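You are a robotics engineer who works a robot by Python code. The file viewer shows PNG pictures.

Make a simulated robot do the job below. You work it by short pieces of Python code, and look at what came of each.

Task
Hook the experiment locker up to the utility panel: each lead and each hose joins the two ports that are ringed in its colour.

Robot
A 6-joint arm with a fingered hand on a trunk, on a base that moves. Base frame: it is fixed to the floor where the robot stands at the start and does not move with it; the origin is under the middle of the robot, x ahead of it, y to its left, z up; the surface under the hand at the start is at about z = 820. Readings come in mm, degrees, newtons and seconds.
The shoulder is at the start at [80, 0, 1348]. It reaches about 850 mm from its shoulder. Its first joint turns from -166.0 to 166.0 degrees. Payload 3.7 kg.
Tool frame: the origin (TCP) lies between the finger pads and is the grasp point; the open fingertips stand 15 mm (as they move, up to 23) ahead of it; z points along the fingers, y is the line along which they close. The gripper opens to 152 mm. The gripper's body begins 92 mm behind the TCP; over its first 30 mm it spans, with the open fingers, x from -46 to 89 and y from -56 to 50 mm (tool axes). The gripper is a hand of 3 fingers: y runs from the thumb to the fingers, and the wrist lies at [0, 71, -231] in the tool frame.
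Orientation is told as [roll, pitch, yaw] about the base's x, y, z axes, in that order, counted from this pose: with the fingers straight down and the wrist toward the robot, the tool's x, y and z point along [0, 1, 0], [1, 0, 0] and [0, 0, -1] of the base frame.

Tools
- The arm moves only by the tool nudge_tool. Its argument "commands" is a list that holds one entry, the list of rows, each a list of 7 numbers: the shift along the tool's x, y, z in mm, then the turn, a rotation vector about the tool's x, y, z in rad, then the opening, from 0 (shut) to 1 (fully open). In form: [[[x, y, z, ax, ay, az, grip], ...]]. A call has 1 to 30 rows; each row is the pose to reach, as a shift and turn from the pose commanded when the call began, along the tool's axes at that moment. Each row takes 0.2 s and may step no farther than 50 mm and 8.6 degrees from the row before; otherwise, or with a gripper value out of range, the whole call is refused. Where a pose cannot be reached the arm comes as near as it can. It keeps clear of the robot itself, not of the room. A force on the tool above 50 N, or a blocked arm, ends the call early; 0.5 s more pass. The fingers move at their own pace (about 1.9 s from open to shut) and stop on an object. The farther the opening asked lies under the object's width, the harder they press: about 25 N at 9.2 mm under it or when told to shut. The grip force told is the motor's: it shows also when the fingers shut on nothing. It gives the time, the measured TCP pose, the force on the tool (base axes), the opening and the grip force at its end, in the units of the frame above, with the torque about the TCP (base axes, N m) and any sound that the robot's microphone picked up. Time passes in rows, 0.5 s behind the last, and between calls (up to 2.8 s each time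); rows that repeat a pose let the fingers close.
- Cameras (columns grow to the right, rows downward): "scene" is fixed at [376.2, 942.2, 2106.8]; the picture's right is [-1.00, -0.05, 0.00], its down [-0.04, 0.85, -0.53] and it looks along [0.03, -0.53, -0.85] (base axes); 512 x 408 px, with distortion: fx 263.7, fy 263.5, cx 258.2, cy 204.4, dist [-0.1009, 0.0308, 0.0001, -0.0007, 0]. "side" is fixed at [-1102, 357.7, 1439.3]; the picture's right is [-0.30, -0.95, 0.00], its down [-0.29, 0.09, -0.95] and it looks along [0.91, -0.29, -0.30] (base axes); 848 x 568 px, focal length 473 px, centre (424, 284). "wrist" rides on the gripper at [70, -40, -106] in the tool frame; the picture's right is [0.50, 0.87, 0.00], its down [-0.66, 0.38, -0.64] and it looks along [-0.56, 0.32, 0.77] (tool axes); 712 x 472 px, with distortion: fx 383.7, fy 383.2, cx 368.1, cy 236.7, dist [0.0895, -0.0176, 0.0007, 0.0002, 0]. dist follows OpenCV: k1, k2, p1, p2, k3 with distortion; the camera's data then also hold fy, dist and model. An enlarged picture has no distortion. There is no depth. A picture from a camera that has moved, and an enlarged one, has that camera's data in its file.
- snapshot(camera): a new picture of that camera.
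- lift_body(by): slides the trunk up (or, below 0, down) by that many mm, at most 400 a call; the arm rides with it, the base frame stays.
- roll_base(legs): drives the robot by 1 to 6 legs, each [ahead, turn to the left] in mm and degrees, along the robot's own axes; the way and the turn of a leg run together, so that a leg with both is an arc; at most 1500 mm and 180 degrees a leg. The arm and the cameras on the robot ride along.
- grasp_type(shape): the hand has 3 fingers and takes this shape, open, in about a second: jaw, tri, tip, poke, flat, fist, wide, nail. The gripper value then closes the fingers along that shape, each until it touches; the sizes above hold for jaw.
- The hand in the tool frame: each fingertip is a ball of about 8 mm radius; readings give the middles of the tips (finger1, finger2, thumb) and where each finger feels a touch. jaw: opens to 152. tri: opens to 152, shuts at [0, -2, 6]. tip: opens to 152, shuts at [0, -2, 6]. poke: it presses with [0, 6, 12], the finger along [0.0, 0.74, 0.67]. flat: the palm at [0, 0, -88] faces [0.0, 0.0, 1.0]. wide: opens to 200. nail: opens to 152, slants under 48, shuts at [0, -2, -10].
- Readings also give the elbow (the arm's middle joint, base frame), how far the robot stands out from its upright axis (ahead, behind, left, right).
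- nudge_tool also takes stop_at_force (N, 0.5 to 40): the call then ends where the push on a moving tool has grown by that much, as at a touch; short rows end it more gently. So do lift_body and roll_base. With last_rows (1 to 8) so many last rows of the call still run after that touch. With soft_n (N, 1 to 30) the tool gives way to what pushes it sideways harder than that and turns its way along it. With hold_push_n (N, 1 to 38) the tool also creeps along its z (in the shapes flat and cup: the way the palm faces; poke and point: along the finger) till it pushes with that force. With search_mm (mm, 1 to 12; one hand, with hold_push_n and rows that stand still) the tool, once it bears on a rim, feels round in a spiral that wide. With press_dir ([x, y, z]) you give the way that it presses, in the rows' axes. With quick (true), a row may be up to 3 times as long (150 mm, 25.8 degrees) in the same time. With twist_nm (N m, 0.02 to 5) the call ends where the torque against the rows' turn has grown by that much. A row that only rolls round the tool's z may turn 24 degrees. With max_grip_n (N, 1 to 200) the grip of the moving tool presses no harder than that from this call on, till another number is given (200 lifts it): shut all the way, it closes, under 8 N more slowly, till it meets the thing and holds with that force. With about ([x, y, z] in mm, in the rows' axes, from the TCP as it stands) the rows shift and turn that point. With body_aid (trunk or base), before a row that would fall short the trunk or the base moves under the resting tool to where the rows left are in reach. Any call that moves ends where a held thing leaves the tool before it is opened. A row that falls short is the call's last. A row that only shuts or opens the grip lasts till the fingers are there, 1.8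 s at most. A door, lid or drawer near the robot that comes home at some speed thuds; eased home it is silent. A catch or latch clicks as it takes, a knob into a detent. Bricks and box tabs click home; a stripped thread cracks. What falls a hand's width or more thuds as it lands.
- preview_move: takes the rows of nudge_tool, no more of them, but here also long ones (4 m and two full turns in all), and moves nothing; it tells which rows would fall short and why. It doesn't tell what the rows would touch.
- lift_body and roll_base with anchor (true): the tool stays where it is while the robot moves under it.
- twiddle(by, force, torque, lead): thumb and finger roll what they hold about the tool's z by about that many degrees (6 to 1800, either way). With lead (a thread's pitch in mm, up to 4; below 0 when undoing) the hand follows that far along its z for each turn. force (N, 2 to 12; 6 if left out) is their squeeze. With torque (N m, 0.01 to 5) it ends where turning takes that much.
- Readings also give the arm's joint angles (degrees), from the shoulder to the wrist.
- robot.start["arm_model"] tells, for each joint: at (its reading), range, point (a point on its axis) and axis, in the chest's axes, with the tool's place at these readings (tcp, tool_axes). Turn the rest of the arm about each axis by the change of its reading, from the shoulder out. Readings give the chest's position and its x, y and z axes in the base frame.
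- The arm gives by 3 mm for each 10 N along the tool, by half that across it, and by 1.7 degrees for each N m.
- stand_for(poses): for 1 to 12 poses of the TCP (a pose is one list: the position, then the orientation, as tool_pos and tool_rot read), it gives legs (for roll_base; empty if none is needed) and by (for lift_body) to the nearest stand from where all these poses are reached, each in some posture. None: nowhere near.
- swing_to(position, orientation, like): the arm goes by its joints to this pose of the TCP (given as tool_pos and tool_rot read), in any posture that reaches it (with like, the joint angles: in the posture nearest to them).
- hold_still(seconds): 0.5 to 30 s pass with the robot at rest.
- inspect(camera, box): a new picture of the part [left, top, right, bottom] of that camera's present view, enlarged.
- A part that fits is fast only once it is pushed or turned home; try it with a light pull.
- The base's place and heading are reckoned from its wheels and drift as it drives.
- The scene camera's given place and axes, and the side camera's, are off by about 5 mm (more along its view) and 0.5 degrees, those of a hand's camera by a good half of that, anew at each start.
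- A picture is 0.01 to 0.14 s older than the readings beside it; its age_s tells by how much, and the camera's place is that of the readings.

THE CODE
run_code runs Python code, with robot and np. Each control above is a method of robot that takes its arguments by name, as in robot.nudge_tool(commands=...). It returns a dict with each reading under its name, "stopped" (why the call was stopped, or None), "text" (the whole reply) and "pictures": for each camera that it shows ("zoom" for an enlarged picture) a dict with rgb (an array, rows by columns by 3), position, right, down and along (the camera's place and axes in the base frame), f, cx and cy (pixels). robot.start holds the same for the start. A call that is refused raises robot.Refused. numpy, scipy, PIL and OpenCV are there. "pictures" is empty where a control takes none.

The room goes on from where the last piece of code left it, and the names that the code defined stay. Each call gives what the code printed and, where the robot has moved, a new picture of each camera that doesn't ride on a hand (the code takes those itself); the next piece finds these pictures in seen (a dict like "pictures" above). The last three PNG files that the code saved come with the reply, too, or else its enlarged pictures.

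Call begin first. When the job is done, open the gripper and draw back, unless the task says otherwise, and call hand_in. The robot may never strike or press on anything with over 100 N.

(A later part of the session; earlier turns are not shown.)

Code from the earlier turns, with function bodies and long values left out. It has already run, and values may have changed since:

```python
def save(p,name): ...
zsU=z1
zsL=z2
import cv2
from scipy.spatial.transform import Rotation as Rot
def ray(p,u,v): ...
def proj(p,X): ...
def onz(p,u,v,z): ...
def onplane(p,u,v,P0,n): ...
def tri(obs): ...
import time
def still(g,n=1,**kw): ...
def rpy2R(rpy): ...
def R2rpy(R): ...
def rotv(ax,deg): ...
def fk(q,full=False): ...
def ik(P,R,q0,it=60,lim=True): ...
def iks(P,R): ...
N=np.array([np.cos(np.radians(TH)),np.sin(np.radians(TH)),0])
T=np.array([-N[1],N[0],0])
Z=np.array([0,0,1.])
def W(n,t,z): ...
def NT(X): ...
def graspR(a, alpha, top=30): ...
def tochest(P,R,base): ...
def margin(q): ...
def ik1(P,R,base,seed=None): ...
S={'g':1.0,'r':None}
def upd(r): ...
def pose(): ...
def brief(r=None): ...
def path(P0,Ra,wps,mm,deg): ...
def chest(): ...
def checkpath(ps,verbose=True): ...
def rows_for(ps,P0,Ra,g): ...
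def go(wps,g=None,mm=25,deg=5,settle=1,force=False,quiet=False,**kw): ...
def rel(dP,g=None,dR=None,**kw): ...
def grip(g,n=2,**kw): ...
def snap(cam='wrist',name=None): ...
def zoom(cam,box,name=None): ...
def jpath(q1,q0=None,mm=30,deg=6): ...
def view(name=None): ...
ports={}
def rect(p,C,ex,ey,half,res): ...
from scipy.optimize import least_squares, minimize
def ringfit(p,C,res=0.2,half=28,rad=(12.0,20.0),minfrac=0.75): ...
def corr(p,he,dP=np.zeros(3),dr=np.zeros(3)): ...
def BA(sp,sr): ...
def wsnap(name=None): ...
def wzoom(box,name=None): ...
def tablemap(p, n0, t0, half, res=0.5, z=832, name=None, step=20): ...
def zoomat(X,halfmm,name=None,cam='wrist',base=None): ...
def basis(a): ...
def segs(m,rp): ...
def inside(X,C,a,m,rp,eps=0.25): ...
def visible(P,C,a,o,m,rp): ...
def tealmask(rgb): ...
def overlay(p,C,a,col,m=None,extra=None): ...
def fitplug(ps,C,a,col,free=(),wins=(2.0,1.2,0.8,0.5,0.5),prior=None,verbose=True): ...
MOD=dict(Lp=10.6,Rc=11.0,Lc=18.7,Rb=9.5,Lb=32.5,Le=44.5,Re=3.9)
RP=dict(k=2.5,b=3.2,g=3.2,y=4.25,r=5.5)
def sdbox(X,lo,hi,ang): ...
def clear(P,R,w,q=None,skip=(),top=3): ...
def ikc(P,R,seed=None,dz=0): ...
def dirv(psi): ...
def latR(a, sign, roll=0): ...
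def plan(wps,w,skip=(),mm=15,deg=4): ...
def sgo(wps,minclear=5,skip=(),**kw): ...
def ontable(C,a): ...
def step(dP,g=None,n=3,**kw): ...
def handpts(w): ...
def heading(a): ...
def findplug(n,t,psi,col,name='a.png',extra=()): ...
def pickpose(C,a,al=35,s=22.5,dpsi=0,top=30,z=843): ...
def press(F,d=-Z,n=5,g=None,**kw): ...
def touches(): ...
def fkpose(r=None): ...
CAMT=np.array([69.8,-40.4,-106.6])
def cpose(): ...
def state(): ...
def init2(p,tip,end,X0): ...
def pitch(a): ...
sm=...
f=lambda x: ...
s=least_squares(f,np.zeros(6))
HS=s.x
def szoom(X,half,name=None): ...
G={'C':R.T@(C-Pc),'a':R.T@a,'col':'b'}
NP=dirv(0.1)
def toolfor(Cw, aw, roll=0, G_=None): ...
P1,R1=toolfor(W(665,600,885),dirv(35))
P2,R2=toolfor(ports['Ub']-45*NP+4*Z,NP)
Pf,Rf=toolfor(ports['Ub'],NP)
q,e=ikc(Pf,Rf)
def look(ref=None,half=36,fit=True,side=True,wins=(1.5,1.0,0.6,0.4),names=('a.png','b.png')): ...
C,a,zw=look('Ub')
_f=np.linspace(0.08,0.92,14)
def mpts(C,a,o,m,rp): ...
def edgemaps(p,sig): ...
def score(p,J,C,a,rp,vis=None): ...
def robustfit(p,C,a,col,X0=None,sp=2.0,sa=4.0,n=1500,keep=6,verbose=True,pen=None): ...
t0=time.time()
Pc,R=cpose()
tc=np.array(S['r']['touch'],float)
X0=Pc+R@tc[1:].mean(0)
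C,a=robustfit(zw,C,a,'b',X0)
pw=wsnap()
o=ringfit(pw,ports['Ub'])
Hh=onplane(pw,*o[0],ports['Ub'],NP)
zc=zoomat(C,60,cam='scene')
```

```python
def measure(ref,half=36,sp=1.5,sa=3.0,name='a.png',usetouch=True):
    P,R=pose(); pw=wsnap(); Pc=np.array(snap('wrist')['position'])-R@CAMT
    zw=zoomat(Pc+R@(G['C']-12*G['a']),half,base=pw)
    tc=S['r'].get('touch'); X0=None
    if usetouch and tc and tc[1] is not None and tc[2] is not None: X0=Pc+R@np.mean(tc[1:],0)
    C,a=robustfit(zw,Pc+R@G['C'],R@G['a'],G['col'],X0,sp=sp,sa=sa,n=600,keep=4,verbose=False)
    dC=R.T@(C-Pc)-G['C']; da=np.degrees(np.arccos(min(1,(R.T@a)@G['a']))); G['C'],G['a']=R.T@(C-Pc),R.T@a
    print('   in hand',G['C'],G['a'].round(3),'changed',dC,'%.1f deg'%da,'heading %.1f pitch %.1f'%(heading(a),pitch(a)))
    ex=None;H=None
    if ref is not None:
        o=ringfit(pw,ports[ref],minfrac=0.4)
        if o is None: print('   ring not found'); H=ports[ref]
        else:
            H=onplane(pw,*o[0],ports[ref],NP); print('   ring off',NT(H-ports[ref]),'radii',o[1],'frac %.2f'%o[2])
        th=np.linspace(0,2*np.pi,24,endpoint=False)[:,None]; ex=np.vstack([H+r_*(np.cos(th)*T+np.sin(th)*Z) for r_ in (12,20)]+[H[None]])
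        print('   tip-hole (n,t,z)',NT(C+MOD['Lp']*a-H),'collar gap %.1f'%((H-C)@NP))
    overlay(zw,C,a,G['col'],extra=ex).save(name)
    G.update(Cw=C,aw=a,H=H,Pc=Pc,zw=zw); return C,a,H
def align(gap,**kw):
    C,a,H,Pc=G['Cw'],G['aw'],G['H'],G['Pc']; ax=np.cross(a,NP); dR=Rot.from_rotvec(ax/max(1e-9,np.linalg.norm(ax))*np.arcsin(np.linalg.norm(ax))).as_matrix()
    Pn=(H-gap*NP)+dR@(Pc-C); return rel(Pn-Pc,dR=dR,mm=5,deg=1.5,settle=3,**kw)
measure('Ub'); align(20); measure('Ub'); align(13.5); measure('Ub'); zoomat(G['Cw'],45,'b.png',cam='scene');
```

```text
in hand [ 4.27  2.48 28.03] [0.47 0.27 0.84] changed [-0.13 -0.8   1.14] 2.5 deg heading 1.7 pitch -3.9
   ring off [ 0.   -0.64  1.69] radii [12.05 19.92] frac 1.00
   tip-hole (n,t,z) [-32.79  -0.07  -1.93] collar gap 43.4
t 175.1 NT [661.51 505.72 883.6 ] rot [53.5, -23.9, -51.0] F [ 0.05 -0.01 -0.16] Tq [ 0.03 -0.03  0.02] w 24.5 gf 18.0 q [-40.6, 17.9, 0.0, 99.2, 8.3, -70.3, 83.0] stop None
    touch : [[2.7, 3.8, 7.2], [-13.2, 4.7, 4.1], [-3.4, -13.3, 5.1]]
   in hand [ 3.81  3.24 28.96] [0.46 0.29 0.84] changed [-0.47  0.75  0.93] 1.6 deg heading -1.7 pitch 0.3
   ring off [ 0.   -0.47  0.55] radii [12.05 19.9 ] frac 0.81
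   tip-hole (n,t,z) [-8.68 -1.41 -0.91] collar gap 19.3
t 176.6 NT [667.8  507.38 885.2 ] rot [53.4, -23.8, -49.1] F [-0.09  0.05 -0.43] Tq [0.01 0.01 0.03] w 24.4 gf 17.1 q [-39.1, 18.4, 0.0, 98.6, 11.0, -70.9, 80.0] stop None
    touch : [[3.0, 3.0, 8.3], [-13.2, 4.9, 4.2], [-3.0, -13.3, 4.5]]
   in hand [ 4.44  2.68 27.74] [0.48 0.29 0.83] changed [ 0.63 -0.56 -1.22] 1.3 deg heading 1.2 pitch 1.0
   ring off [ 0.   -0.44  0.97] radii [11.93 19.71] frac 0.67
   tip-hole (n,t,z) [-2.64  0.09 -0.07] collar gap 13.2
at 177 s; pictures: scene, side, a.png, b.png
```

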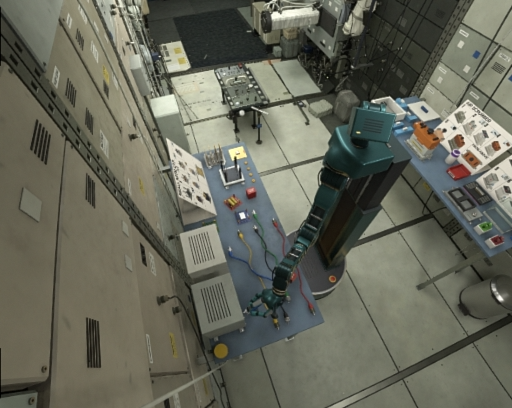

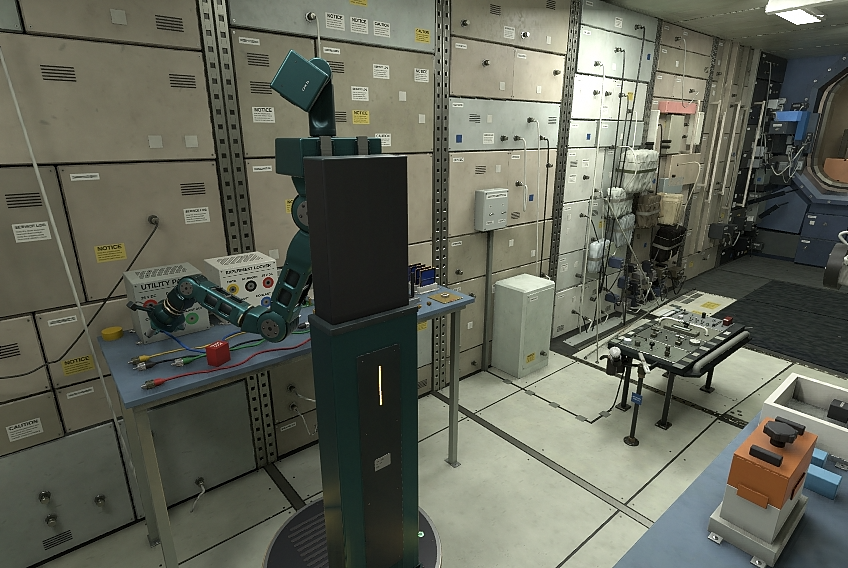

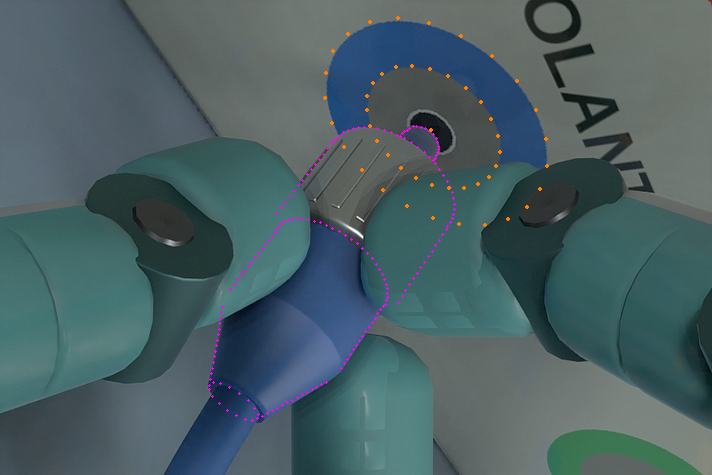

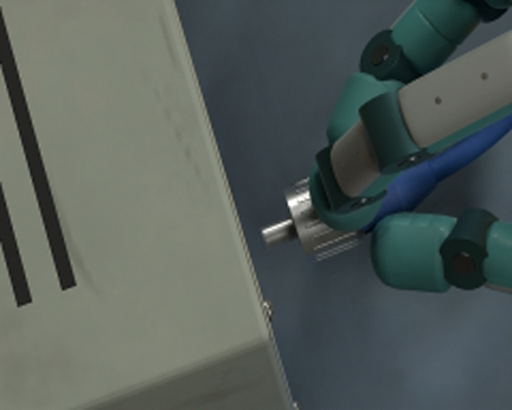

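```python
r=rel(14*NP,mm=0.7,stop_at_force=4,settle=2); state()
measure('Ub'); zoomat(G['Cw'],45,'b.png',cam='scene');
```

```text
t 179.3 NT [672.9  505.86 886.6 ] rot [53.4, -23.8, -49.1] F [ 0.47  1.43 -0.6 ] Tq [ 0.02 -0.02  0.  ] w 25.2 gf 21.6 q [-38.7, 19.1, 0.0, 97.7, 11.3, -70.8, 79.6] stop stopped in row 11: the force on the tool changed by as much as was asked; the commanded pose now lies on the row's line, as far along as the tool got
    touch : [[3.1, 3.1, 8.6], [-13.2, 5.2, 3.5], [-3.4, -12.4, 4.9]]
    stopped in row 11 : the force on the tool changed by as much as was asked; the commanded pose now lies on the row's line, as far along as the tool got
   cam-pose [672.95 505.91 887.48] tips [[6.0, 3.5, -0.8], [-15.7, 8.9, 4.8], [0.2, -17.2, 4.9]] touch(world) [[682.5, 505.1, 886.3], [671.4, 494.9, 878.0], [671.8, 515.1, 877.3]]
   in hand [ 2.32  2.28 28.98] [0.41 0.28 0.87] changed [-2.12 -0.4   1.24] 4.7 deg heading -0.4 pitch -3.4
   ring off [ 0.   -0.65  0.9 ] radii [12.13 19.98] frac 0.63
   tip-hole (n,t,z) [ 0.57  0.5  -0.62] collar gap 10.0
at 179 s; pictures: scene, side, a.png, b.png
```

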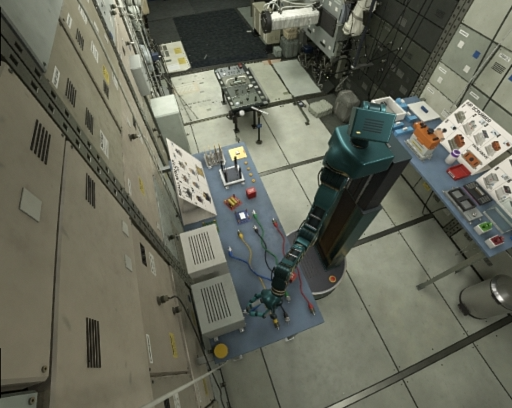

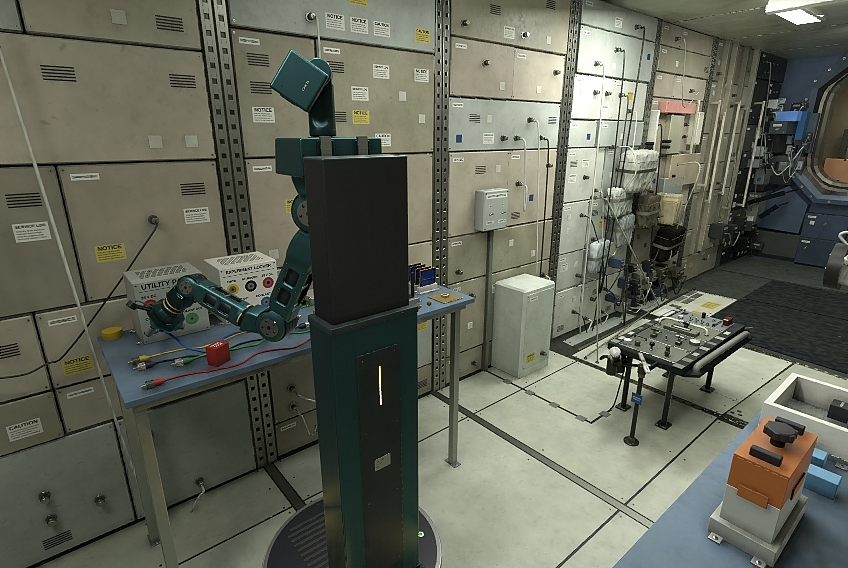

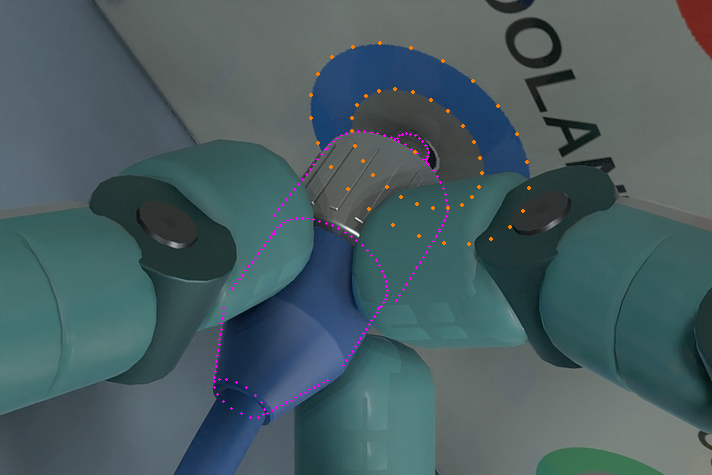

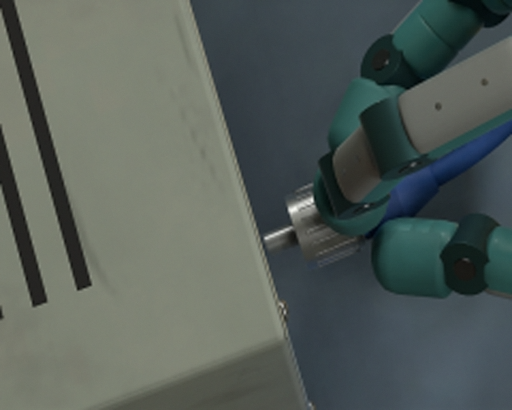

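```python
def turnabout(X,dR,**kw):
    Pc,_=cpose(); return rel(X+dR@(Pc-X)-Pc,dR=dR,mm=2,deg=1.0,settle=2,**kw)
tip=G['Cw']+MOD['Lp']*G['aw']
turnabout(tip,rotv(T,-3)); state()
r=press(6,d=NP,n=10); state(); print(r['text'])
measure('Ub'); zoomat(G['Cw'],45,'b.png',cam='scene');
```

```text
t 181.0 NT [673.86 506.12 882.8 ] rot [56.3, -24.7, -50.3] F [-0.02  0.31 -0.29] Tq [ 0.04  0.01 -0.01] w 24.7 gf 24.6 q [-39.4, 17.5, 0.0, 97.6, 9.6, -66.9, 78.8] stop None
    touch : [[1.7, 2.3, 8.3], [-12.8, 5.0, 3.0], [-2.5, -12.7, 4.1]]
   cam-pose [672.57 506.2  883.69] tips [[5.6, 2.9, -0.1], [-15.7, 8.9, 4.8], [0.0, -16.3, 3.8]] touch(world) [[681.1, 505.3, 881.8], [671.1, 495.6, 874.6], [671.5, 516.1, 874.4]]
t 183.5 NT [676.95 505.74 884.7 ] rot [56.2, -24.7, -50.3] F [-4.2  -0.92  1.45] Tq [-0.01  0.   -0.01] w 25.3 gf 24.5 q [-39.0, 18.1, 0.0, 96.9, 10.0, -66.9, 78.4] stop None
    touch : [[2.3, 1.5, 8.1], [-12.8, 4.8, 3.7], [-2.4, -13.2, 4.8]]
   cam-pose [676.81 506.36 885.41] tips [[5.6, 2.9, -0.1], [-15.7, 8.9, 4.8], [0.0, -16.3, 3.8]] touch(world) [[685.2, 506.5, 883.7], [675.9, 495.9, 875.9], [676.3, 516.7, 875.7]]
time_s: 183.5
tool_pos: [438.2, 722.5, 884.7]
tool_rot: [56.2, -24.7, -50.3]
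contact_force: [-4.4, -3.5, 1.2]
mean force: [-3.55, -2.43, 1.45]
ft_torque: [-0.01, 0.0, -0.01]
gripper_width: 25.3
grip_force: 24.5
shape: jaw
fingertips: [[5.6, 2.9, -0.1], [-15.7, 8.9, 4.8], [0.0, -16.3, 3.8]]
touch: [[2.3, 1.5, 8.1], [-12.8, 4.8, 3.7], [-2.4, -13.2, 4.8]]
joint angles: [-39.0, 18.1, 0.0, 96.9, 10.0, -66.9, 78.4]
elbow: [169.6, 372.7, 946.6]
joints allow a turn about the tool's z of: [60.0, -270.0]
trunk travel left (down, up): [-621.0, 219.0]
robot x, y, heading: [26.5, 221.9, 21.2]
stands out: [578.0, 268.0, 409.0, 304.0]
chest position: [25.9, 222.7, 1263.8]
chest axes: [[0.9332, 0.3593, 0.0012], [-0.3593, 0.9332, 0.0002], [-0.0011, -0.0007, 1.0]]
   in hand [ 1.76  1.86 27.98] [0.36 0.28 0.89] changed [-0.56 -0.41 -1.  ] 3.4 deg heading -2.2 pitch -3.7
   ring off [-0.    1.22  1.23] radii [12.11 19.9 ] frac 0.64
   tip-hole (n,t,z) [ 3.8  -1.23 -1.91] collar gap 6.8
at 183 s; pictures: scene, side, a.png, b.png
```

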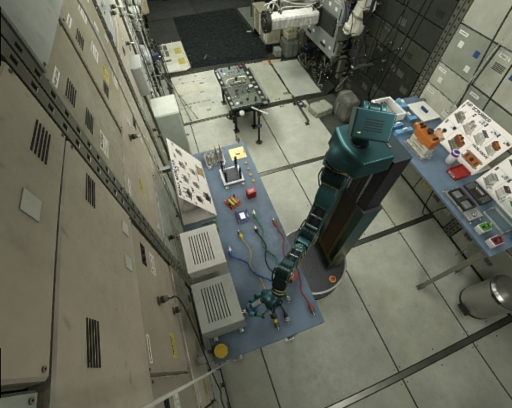

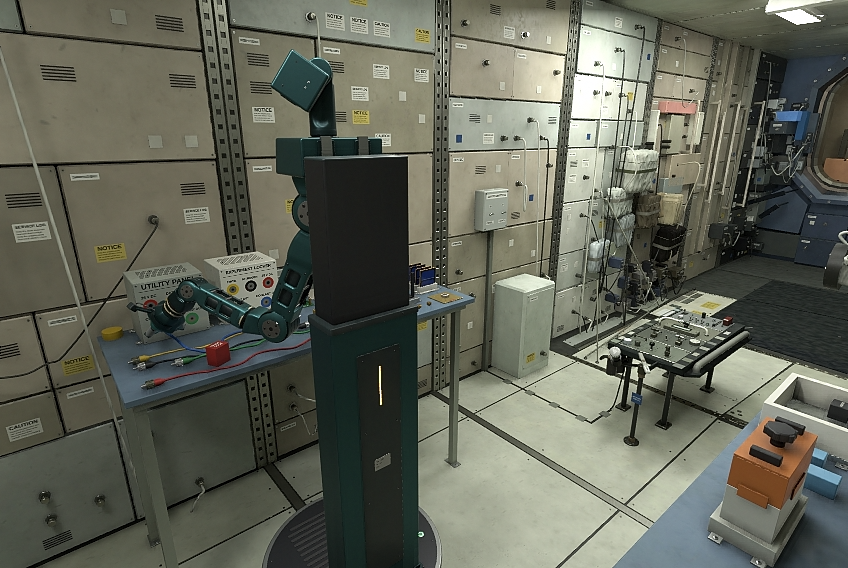

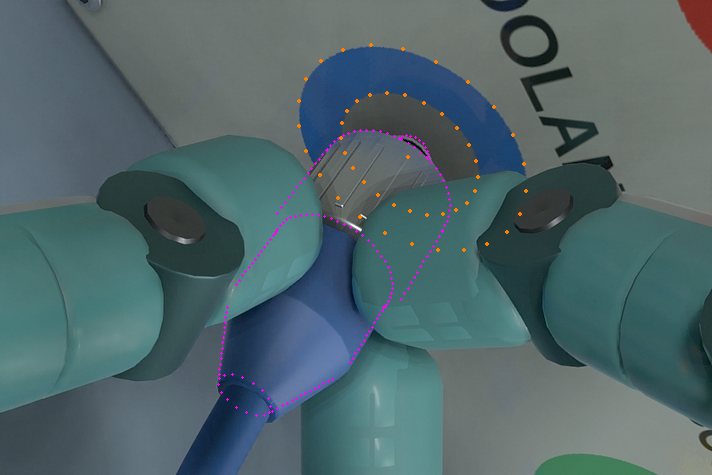

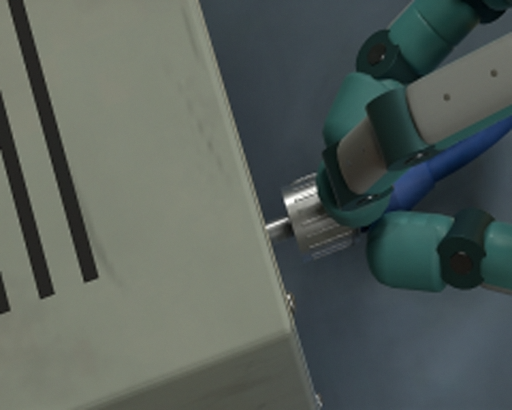

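```python
r=press(12,d=NP,n=12); state(); print(r['text'].split('chest axes')[-1])
measure('Ub'); zoomat(G['Cw'],45,'b.png',cam='scene');
```

```text
t 186.4 NT [679.79 505.56 884.2 ] rot [56.1, -24.6, -50.3] F [-9.92 -1.52  2.56] Tq [-0.01  0.01 -0.09] w 25.0 gf 25.4 q [-38.6, 18.8, 0.0, 95.9, 10.4, -66.8, 78.1] stop None
    touch : [[2.1, 2.6, 6.8], [-13.5, 4.3, 3.4], [-2.9, -12.7, 3.9]]
   cam-pose [679.54 506.29 884.98] tips [[5.6, 2.9, -0.1], [-15.7, 8.9, 4.8], [0.0, -16.3, 3.8]] touch(world) [[687.0, 505.3, 884.2], [677.9, 495.9, 874.9], [678.2, 516.0, 875.5]]
: [[0.9332, 0.3593, 0.0024], [-0.3593, 0.9332, 0.0005], [-0.0021, -0.0013, 1.0]]
   in hand [ 1.23  2.31 28.49] [0.38 0.28 0.88] changed [-0.53  0.45  0.51] 1.3 deg heading -1.7 pitch -2.6
   ring off [-0.    0.24 -0.15] radii [12.16 20.02] frac 0.57
   tip-hole (n,t,z) [ 6.86 -0.88 -1.28] collar gap 3.7
at 186 s; pictures: scene, side, a.png, b.png
```

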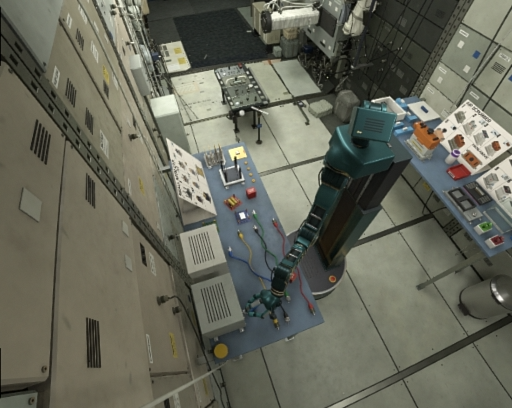

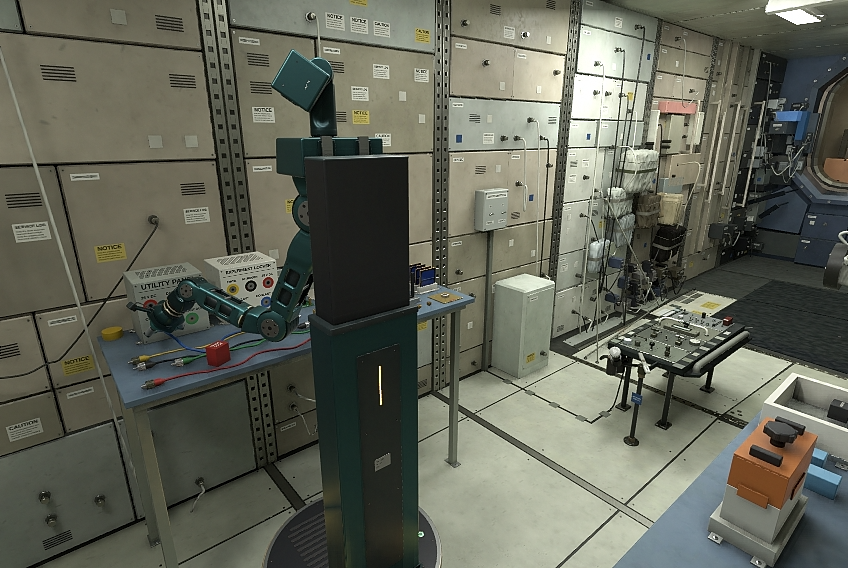

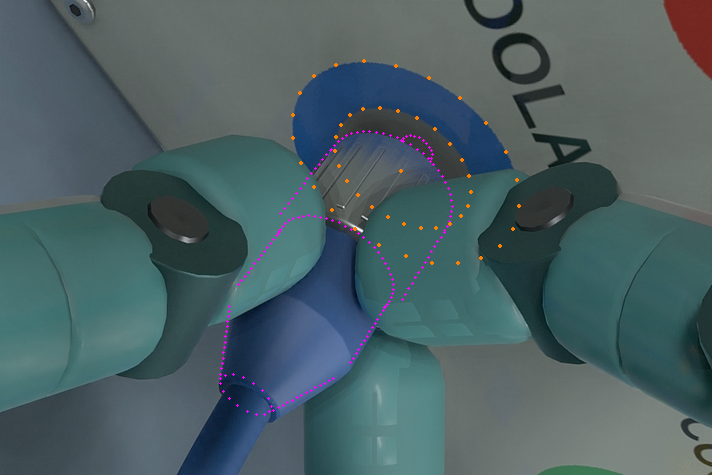

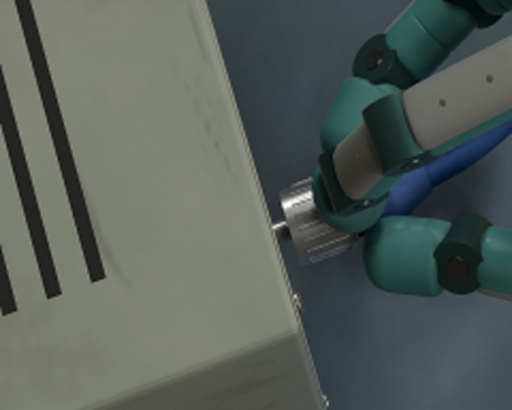

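```python
r=press(20,d=NP,n=12); state(); print(r['text'].split('chest axes')[-1])
measure('Ub'); zoomat(G['Cw'],45,'b.png',cam='scene');
```

```text
t 189.1 NT [691.43 505.28 888.8 ] rot [56.0, -24.5, -50.3] F [-14.68  -2.33   4.51] Tq [-0.07  0.26 -0.08] w 24.0 gf 25.4 q [-37.5, 20.7, 0.0, 93.5, 11.4, -66.7, 76.9] stop None
    touch : [[-5.1, -2.9, 3.0], [-15.5, 4.2, 11.8], [-5.1, -12.7, 7.7]]
    heard : snap
   cam-pose [691.61 506.88 889.55] tips [[-0.4, -0.7, -5.4], [-15.7, 8.9, 4.8], [0.4, -13.1, 2.5]] touch(world) [[691.2, 506.9, 883.0], [696.3, 495.9, 873.6], [692.5, 515.6, 876.5]]
: [[0.9332, 0.3593, 0.0039], [-0.3593, 0.9332, 0.0012], [-0.0032, -0.0025, 1.0]]
heard: snap
   in hand [ 5.56 -0.69 24.76] [0.72 0.18 0.67] changed [ 4.33 -3.   -3.73] 23.7 deg heading 13.0 pitch 16.0
   ring off [-0.    1.24  0.88] radii [12.41 20.17] frac 0.44
   tip-hole (n,t,z) [16.05  5.96  9.53] collar gap -6.1
at 189 s; pictures: scene, side, a.png, b.png
```

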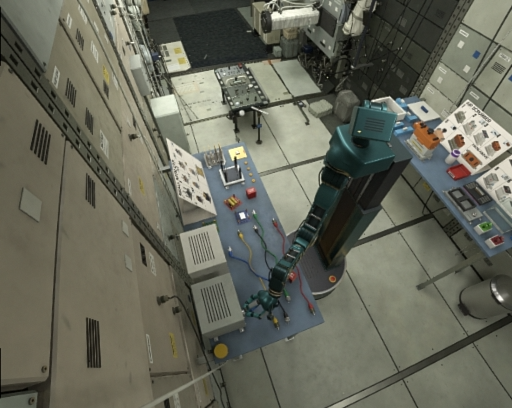

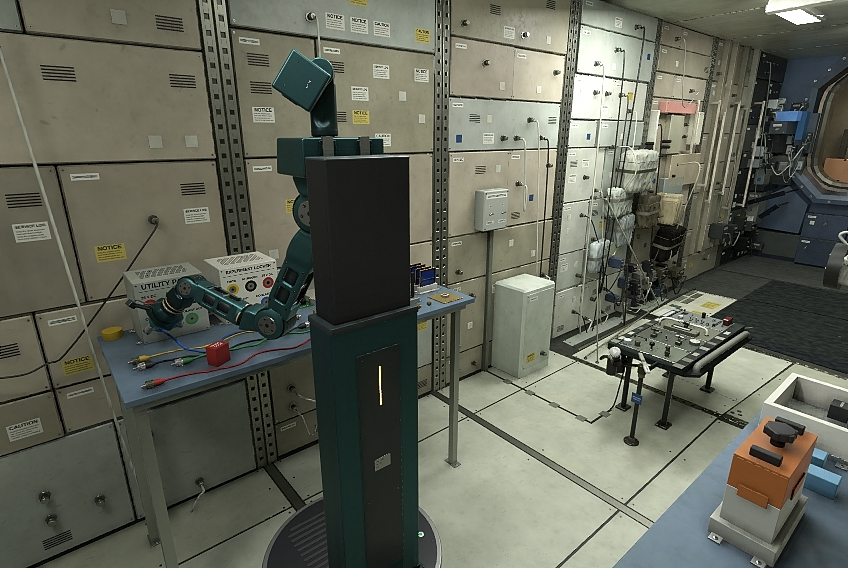

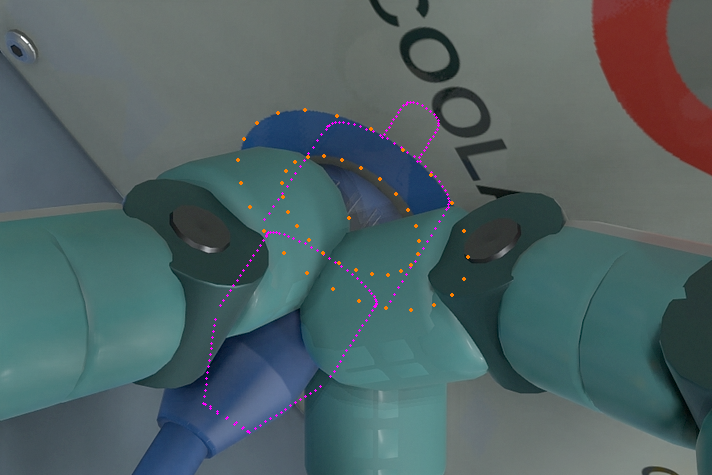

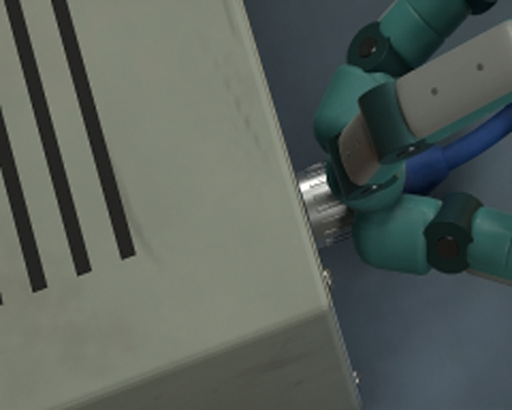

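```python
def pulltest(maxF=3.0,maxsteps=14):
    for i in range(maxsteps):
        F=np.array(S['r'].get('mean force',S['r']['contact_force'])); fn=F@NP; lat=F-fn*NP
        if fn>maxF: break
        d=-NP*np.clip((maxF+0.7-fn)*0.25,0.5,3.0)+np.clip(lat*0.15,-1,1)
        r=step(d); print('   pull: F',NT(r['mean force']),'n %.1f'%(cpose()[0]@N),r.get('heard',''),r['stopped'] or '')
pulltest()
zoomat(ports['Ub']-20*NP,45,'a.png',cam='scene')
```

```text
pull: F [-10.59  -2.5    8.05] n 691.7  
   pull: F [-6.97 -0.99  6.  ] n 691.7  
   pull: F [-1.24 -0.14  3.78] n 691.7  
   pull: F [0.86 0.16 3.31] n 691.4  
   pull: F [3.24 0.68 2.31] n 691.2
at 193 s; pictures: scene, side, a.png
```

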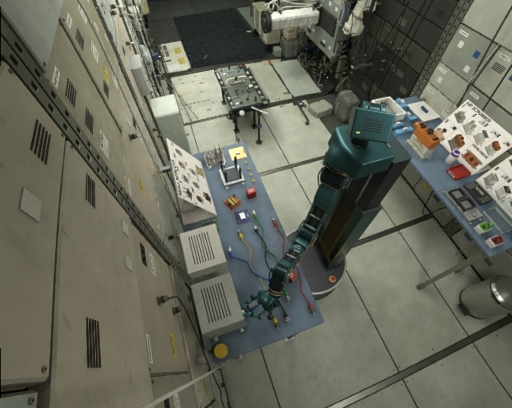

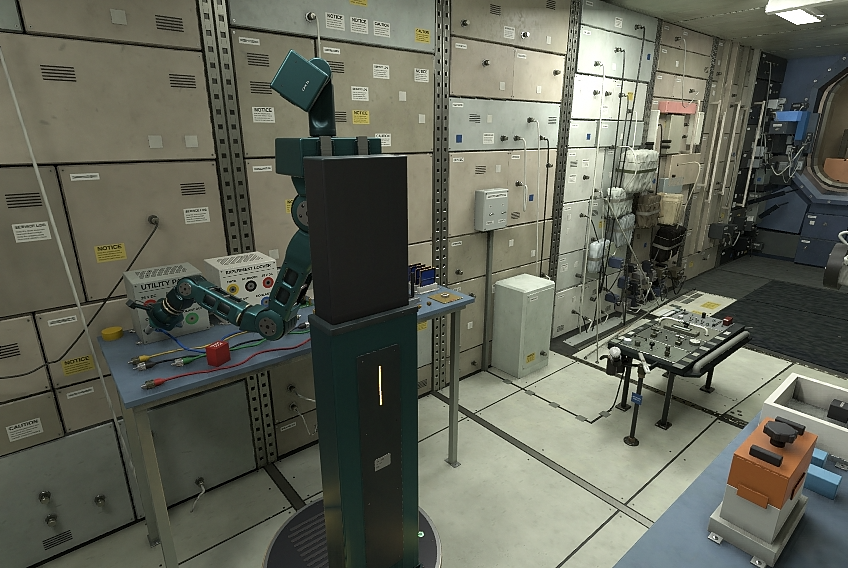

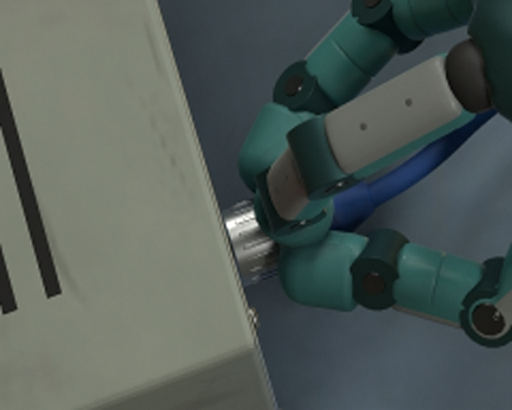

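```python
r=step(0.8*NP,g=0.15); brief()
r=step(-2*NP,g=0.175); brief()
r=step(-5*NP+1*Z,g=0.21); brief()
rel(-12*NP+8*Z,mm=4,settle=1)
rel(-25*NP+45*Z,mm=8,settle=1)
grip(0.7)
sgo([(W(590,400,1010),graspR(dirv(0),40,0))])
p=wsnap('a.png'); tablemap(p,560,350,(260,170),0.45,z=826,name='b.png'); zoom('side',[100,255,310,395],'c.png');
```

```text
t 194.1 NT [687.77 505.57 887.8 ] rot [56.5, -24.6, -50.1] F [-1.99 -1.27  2.02] Tq [-0.03 -0.03  0.04] w 22.0 gf 0.1 q [-37.8, 19.6, 0.0, 95.2, 11.2, -66.8, 76.8] stop None
    touch : [[19.3, 11.8, 11.6], [-16.5, 3.5, 7.7], None]
t 195.1 NT [687.44 506.89 885.5 ] rot [56.4, -24.6, -50.1] F [-2.94 -0.23 -1.4 ] Tq [ 0.01 -0.03  0.01] w 27.6 gf 0.1 q [-37.9, 19.3, 0.0, 95.4, 11.1, -66.8, 77.0] stop None
    touch : [[21.8, 13.3, 12.2], None, None]
t 196.2 NT [682.83 505.62 888.3 ] rot [56.3, -24.6, -50.1] F [-1.91 -0.31 -0.3 ] Tq [-0.    0.02 -0.01] w 33.1 gf 0.2 q [-38.3, 18.8, 0.0, 96.6, 10.7, -67.2, 77.5] stop None
    touch : [[26.1, 16.1, 12.7], None, None]
t 197.3 NT [670.7  504.16 895.6 ] rot [56.3, -24.6, -50.1] F [ 0.15 -0.17 -0.4 ] Tq [-0.03  0.01 -0.02] w 31.9 gf 0.1 q [-39.3, 17.8, 0.0, 100.0, 9.8, -69.4, 78.9] stop None
t 199.1 NT [645.17 506.39 939.9 ] rot [56.4, -24.6, -50.0] F [-0.07  0.35  0.2 ] Tq [-0.03  0.01 -0.01] w 31.9 gf 0.1 q [-41.9, 18.1, 0.0, 110.3, 7.4, -79.7, 82.7] stop None
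t 200.5 NT [645.36 506.31 939.6 ] rot [56.4, -24.6, -50.1] F [-0.08  0.02  0.24] Tq [-0.05 -0.02  0.01] w 103.2 gf 0.1 q [-41.9, 18.1, 0.0, 110.2, 7.4, -79.6, 82.7] stop None
   tips [[53.4, 30.8, 5.7], [-52.5, 32.3, 6.3], [-0.3, -61.2, 5.4]]
path: rows 10 margin 6.4 err 0.0 end q [-32.  14.   0. 141.  15. -95. 111.]
  clearance [(26.0, 'U', 'f12', 0), (85.3, 'table', 'arm', 9), (100.3, 'L', 'f12', 9), (102.0, 'cube', 'arm', 0)]
t 202.3 NT [ 590.17  400.15 1012.  ] rot [49.9, 0.0, -68.1] F [-0.34 -0.3  -0.4 ] Tq [-0.   -0.01 -0.01] w 103.2 gf 0.2 q [-31.8, 13.6, 0.0, 140.4, 14.4, -94.5, 111.2] stop None
at 202 s; pictures: scene, side, a.png, b.png, c.png
```

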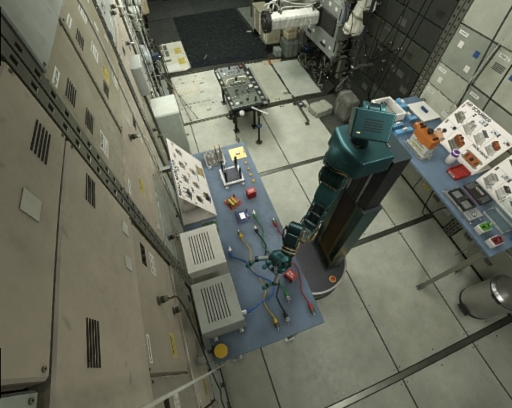

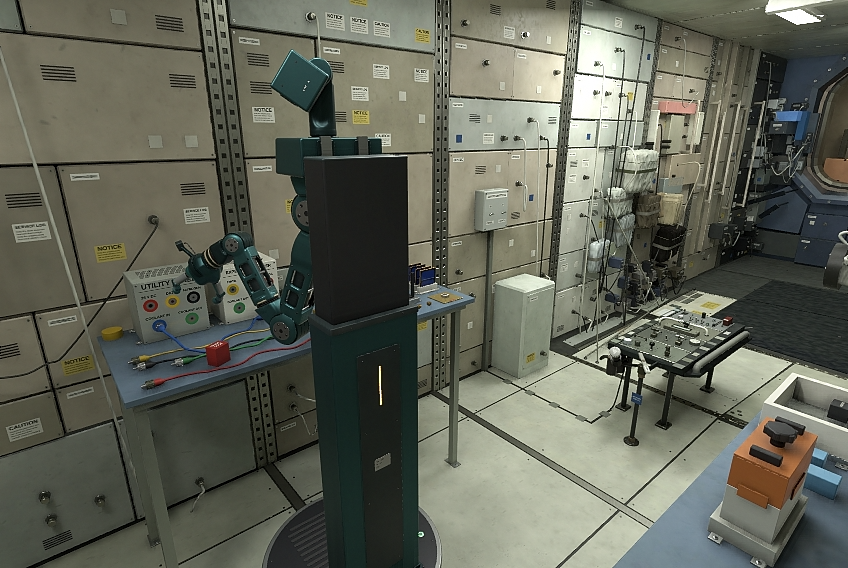

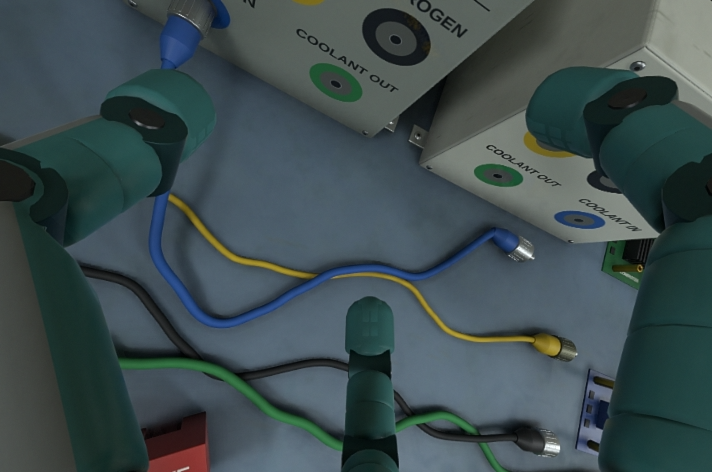

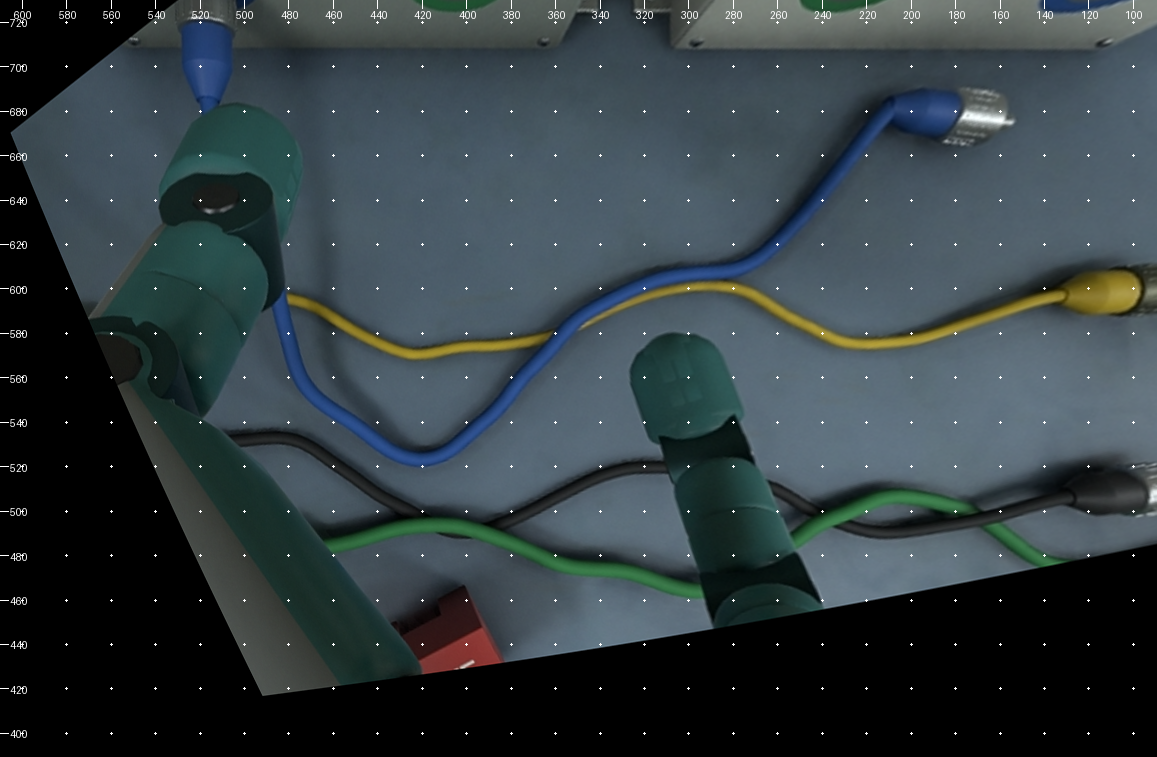

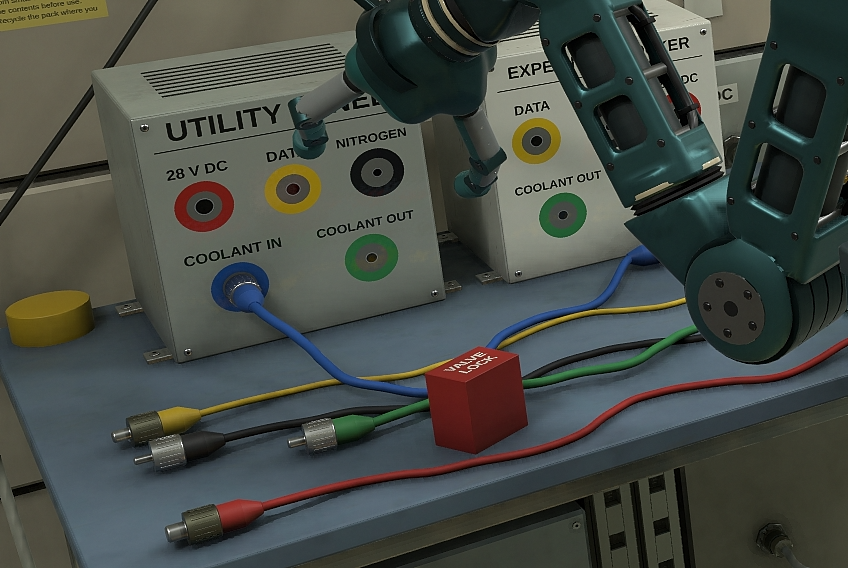

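```python
grip(0.24)
upd(robot.lift_body(by=60)); brief()
for dz in (0,50):
  for al in (65,72):
    for psi in (47,35):
        R=graspR(dirv(psi),al,30); P=W(645,233,841); q,e=ikc(P,R,[0,30,0,70,30,-90,30],dz); print(dz,al,psi,np.round(q),round(e,1),clear(P,R,32))
for al in (65,72):
    R=graspR(dirv(47),al,-90); P=W(645,233,841); print('thumb',al,[np.round(q).tolist() for q in iks(chest()[1].T@(P-chest()[0]),chest()[1].T@R)],clear(P,R,32))
```

```text
t 204.3 NT [ 590.3   398.59 1013.  ] rot [49.9, -0.1, -68.1] F [ 0.16 -0.09  0.03] Tq [ 0.03  0.02 -0.01] w 34.8 gf 0.1 q [-31.9, 13.6, 0.0, 140.3, 14.2, -94.5, 111.1] stop None
   tips [[21.8, 13.6, 6.0], [-21.7, 13.0, 6.8], [-0.1, -26.2, 5.8]]
t 205.6 NT [ 588.89  399.38 1072.8 ] rot [49.9, -0.1, -68.1] F [-1.08  0.    0.1 ] Tq [-0.01  0.02  0.01] w 35.2 gf 0.1 q [-31.9, 13.5, 0.0, 140.3, 14.2, -94.4, 111.0] stop None
0 65 47 [   6.   29.    0.   76.   27. -115.   11.] 75.7 [(2.5, 'table', 'f22'), (29.2, 'L', 'f10'), (95.8, 'U', 'f10')]
0 65 35 [   6.   26.    0.   81.   32. -115.   25.] 51.9 [(2.5, 'table', 'f22'), (24.4, 'L', 'f10'), (99.3, 'U', 'f10')]
0 72 47 [   3.   32.    0.   72.   23. -115.   14.] 90.7 [(4.0, 'table', 'f22'), (24.4, 'L', 'f10'), (89.3, 'U', 'f10')]
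0 72 35 [   4.   30.    0.   76.   29. -115.   28.] 69.3 [(4.0, 'table', 'f22'), (18.7, 'L', 'f10'), (93.7, 'U', 'f10')]
50 65 47 [   6.   29.    0.   64.   24. -115.    5.] 15.0 [(2.5, 'table', 'f22'), (29.2, 'L', 'f10'), (95.8, 'U', 'f10')]
50 65 35 [   6.   25.    0.   70.   29. -115.   19.] 0.0 [(2.5, 'table', 'f22'), (24.4, 'L', 'f10'), (99.3, 'U', 'f10')]
50 72 47 [   3.   33.    0.   59.   20. -115.    9.] 24.5 [(4.0, 'table', 'f22'), (24.4, 'L', 'f10'), (89.3, 'U', 'f10')]
50 72 35 [   3.   29.    0.   64.   26. -115.   22.] 12.0 [(4.0, 'table', 'f22'), (18.7, 'L', 'f10'), (93.7, 'U', 'f10')]
thumb 65 [[12.0, 10.0, 0.0, 94.0, 56.0, -71.0, 117.0]] [(-3.4, 'L', 'cam'), (2.5, 'table', 'f12'), (95.8, 'U', 'th0')]
thumb 72 [[9.0, 12.0, 0.0, 95.0, 48.0, -74.0, 123.0]] [(-13.4, 'L', 'cam'), (4.0, 'table', 'f12'), (89.3, 'U', 'th0')]
at 206 s; pictures: scene, side
```

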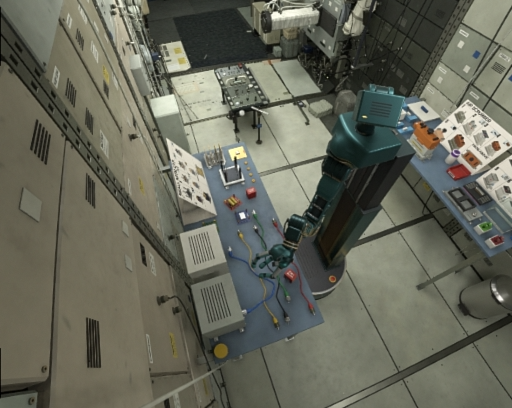

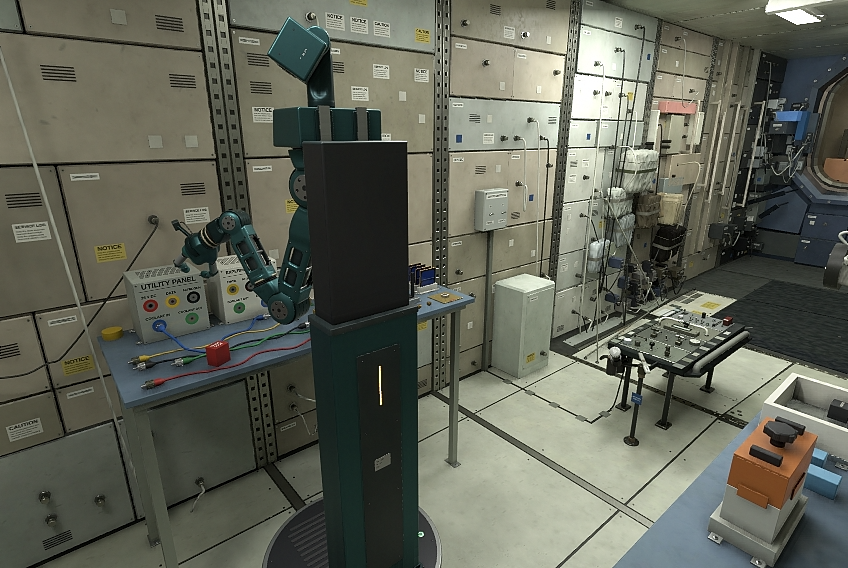

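```python
R=graspR(dirv(-43),62,30); P=W(650,230,843)
q,e=ikc(P,R,[0,30,0,70,0,-90,100]); print(np.round(q),e,clear(P,R,30,q))
sgo([(W(600,300,1000),graspR(dirv(-20),45,20)),(P+70*Z-10*N,R)],settle=2)
p=wsnap('a.png'); tablemap(p,640,220,(100,80),0.25,z=824,name='b.png');
```

```text
[ -8.  13.   0. 100.  18. -83. 104.] 0.000358281956640775 [(0.3, 'L', 'cam'), (4.1, 'table', 'f22'), (47.0, 'U', 'cam')]
path: rows 17 margin 6.4 err 0.0 end q [ -8.  16.   0. 112.  18. -97. 108.]
  clearance [(16.5, 'L', 'cam', 16), (53.4, 'U', 'cam', 16), (73.7, 'table', 'f22', 16)]
t 208.1 NT [641.32 230.97 913.  ] rot [24.9, -13.6, -84.0] F [-0.16  0.04 -0.52] Tq [ 0.02  0.02 -0.01] w 35.2 gf 0.1 q [-7.7, 15.3, 0.0, 111.2, 17.6, -96.3, 107.7] stop None
at 208 s; pictures: scene, side, a.png, b.png
```

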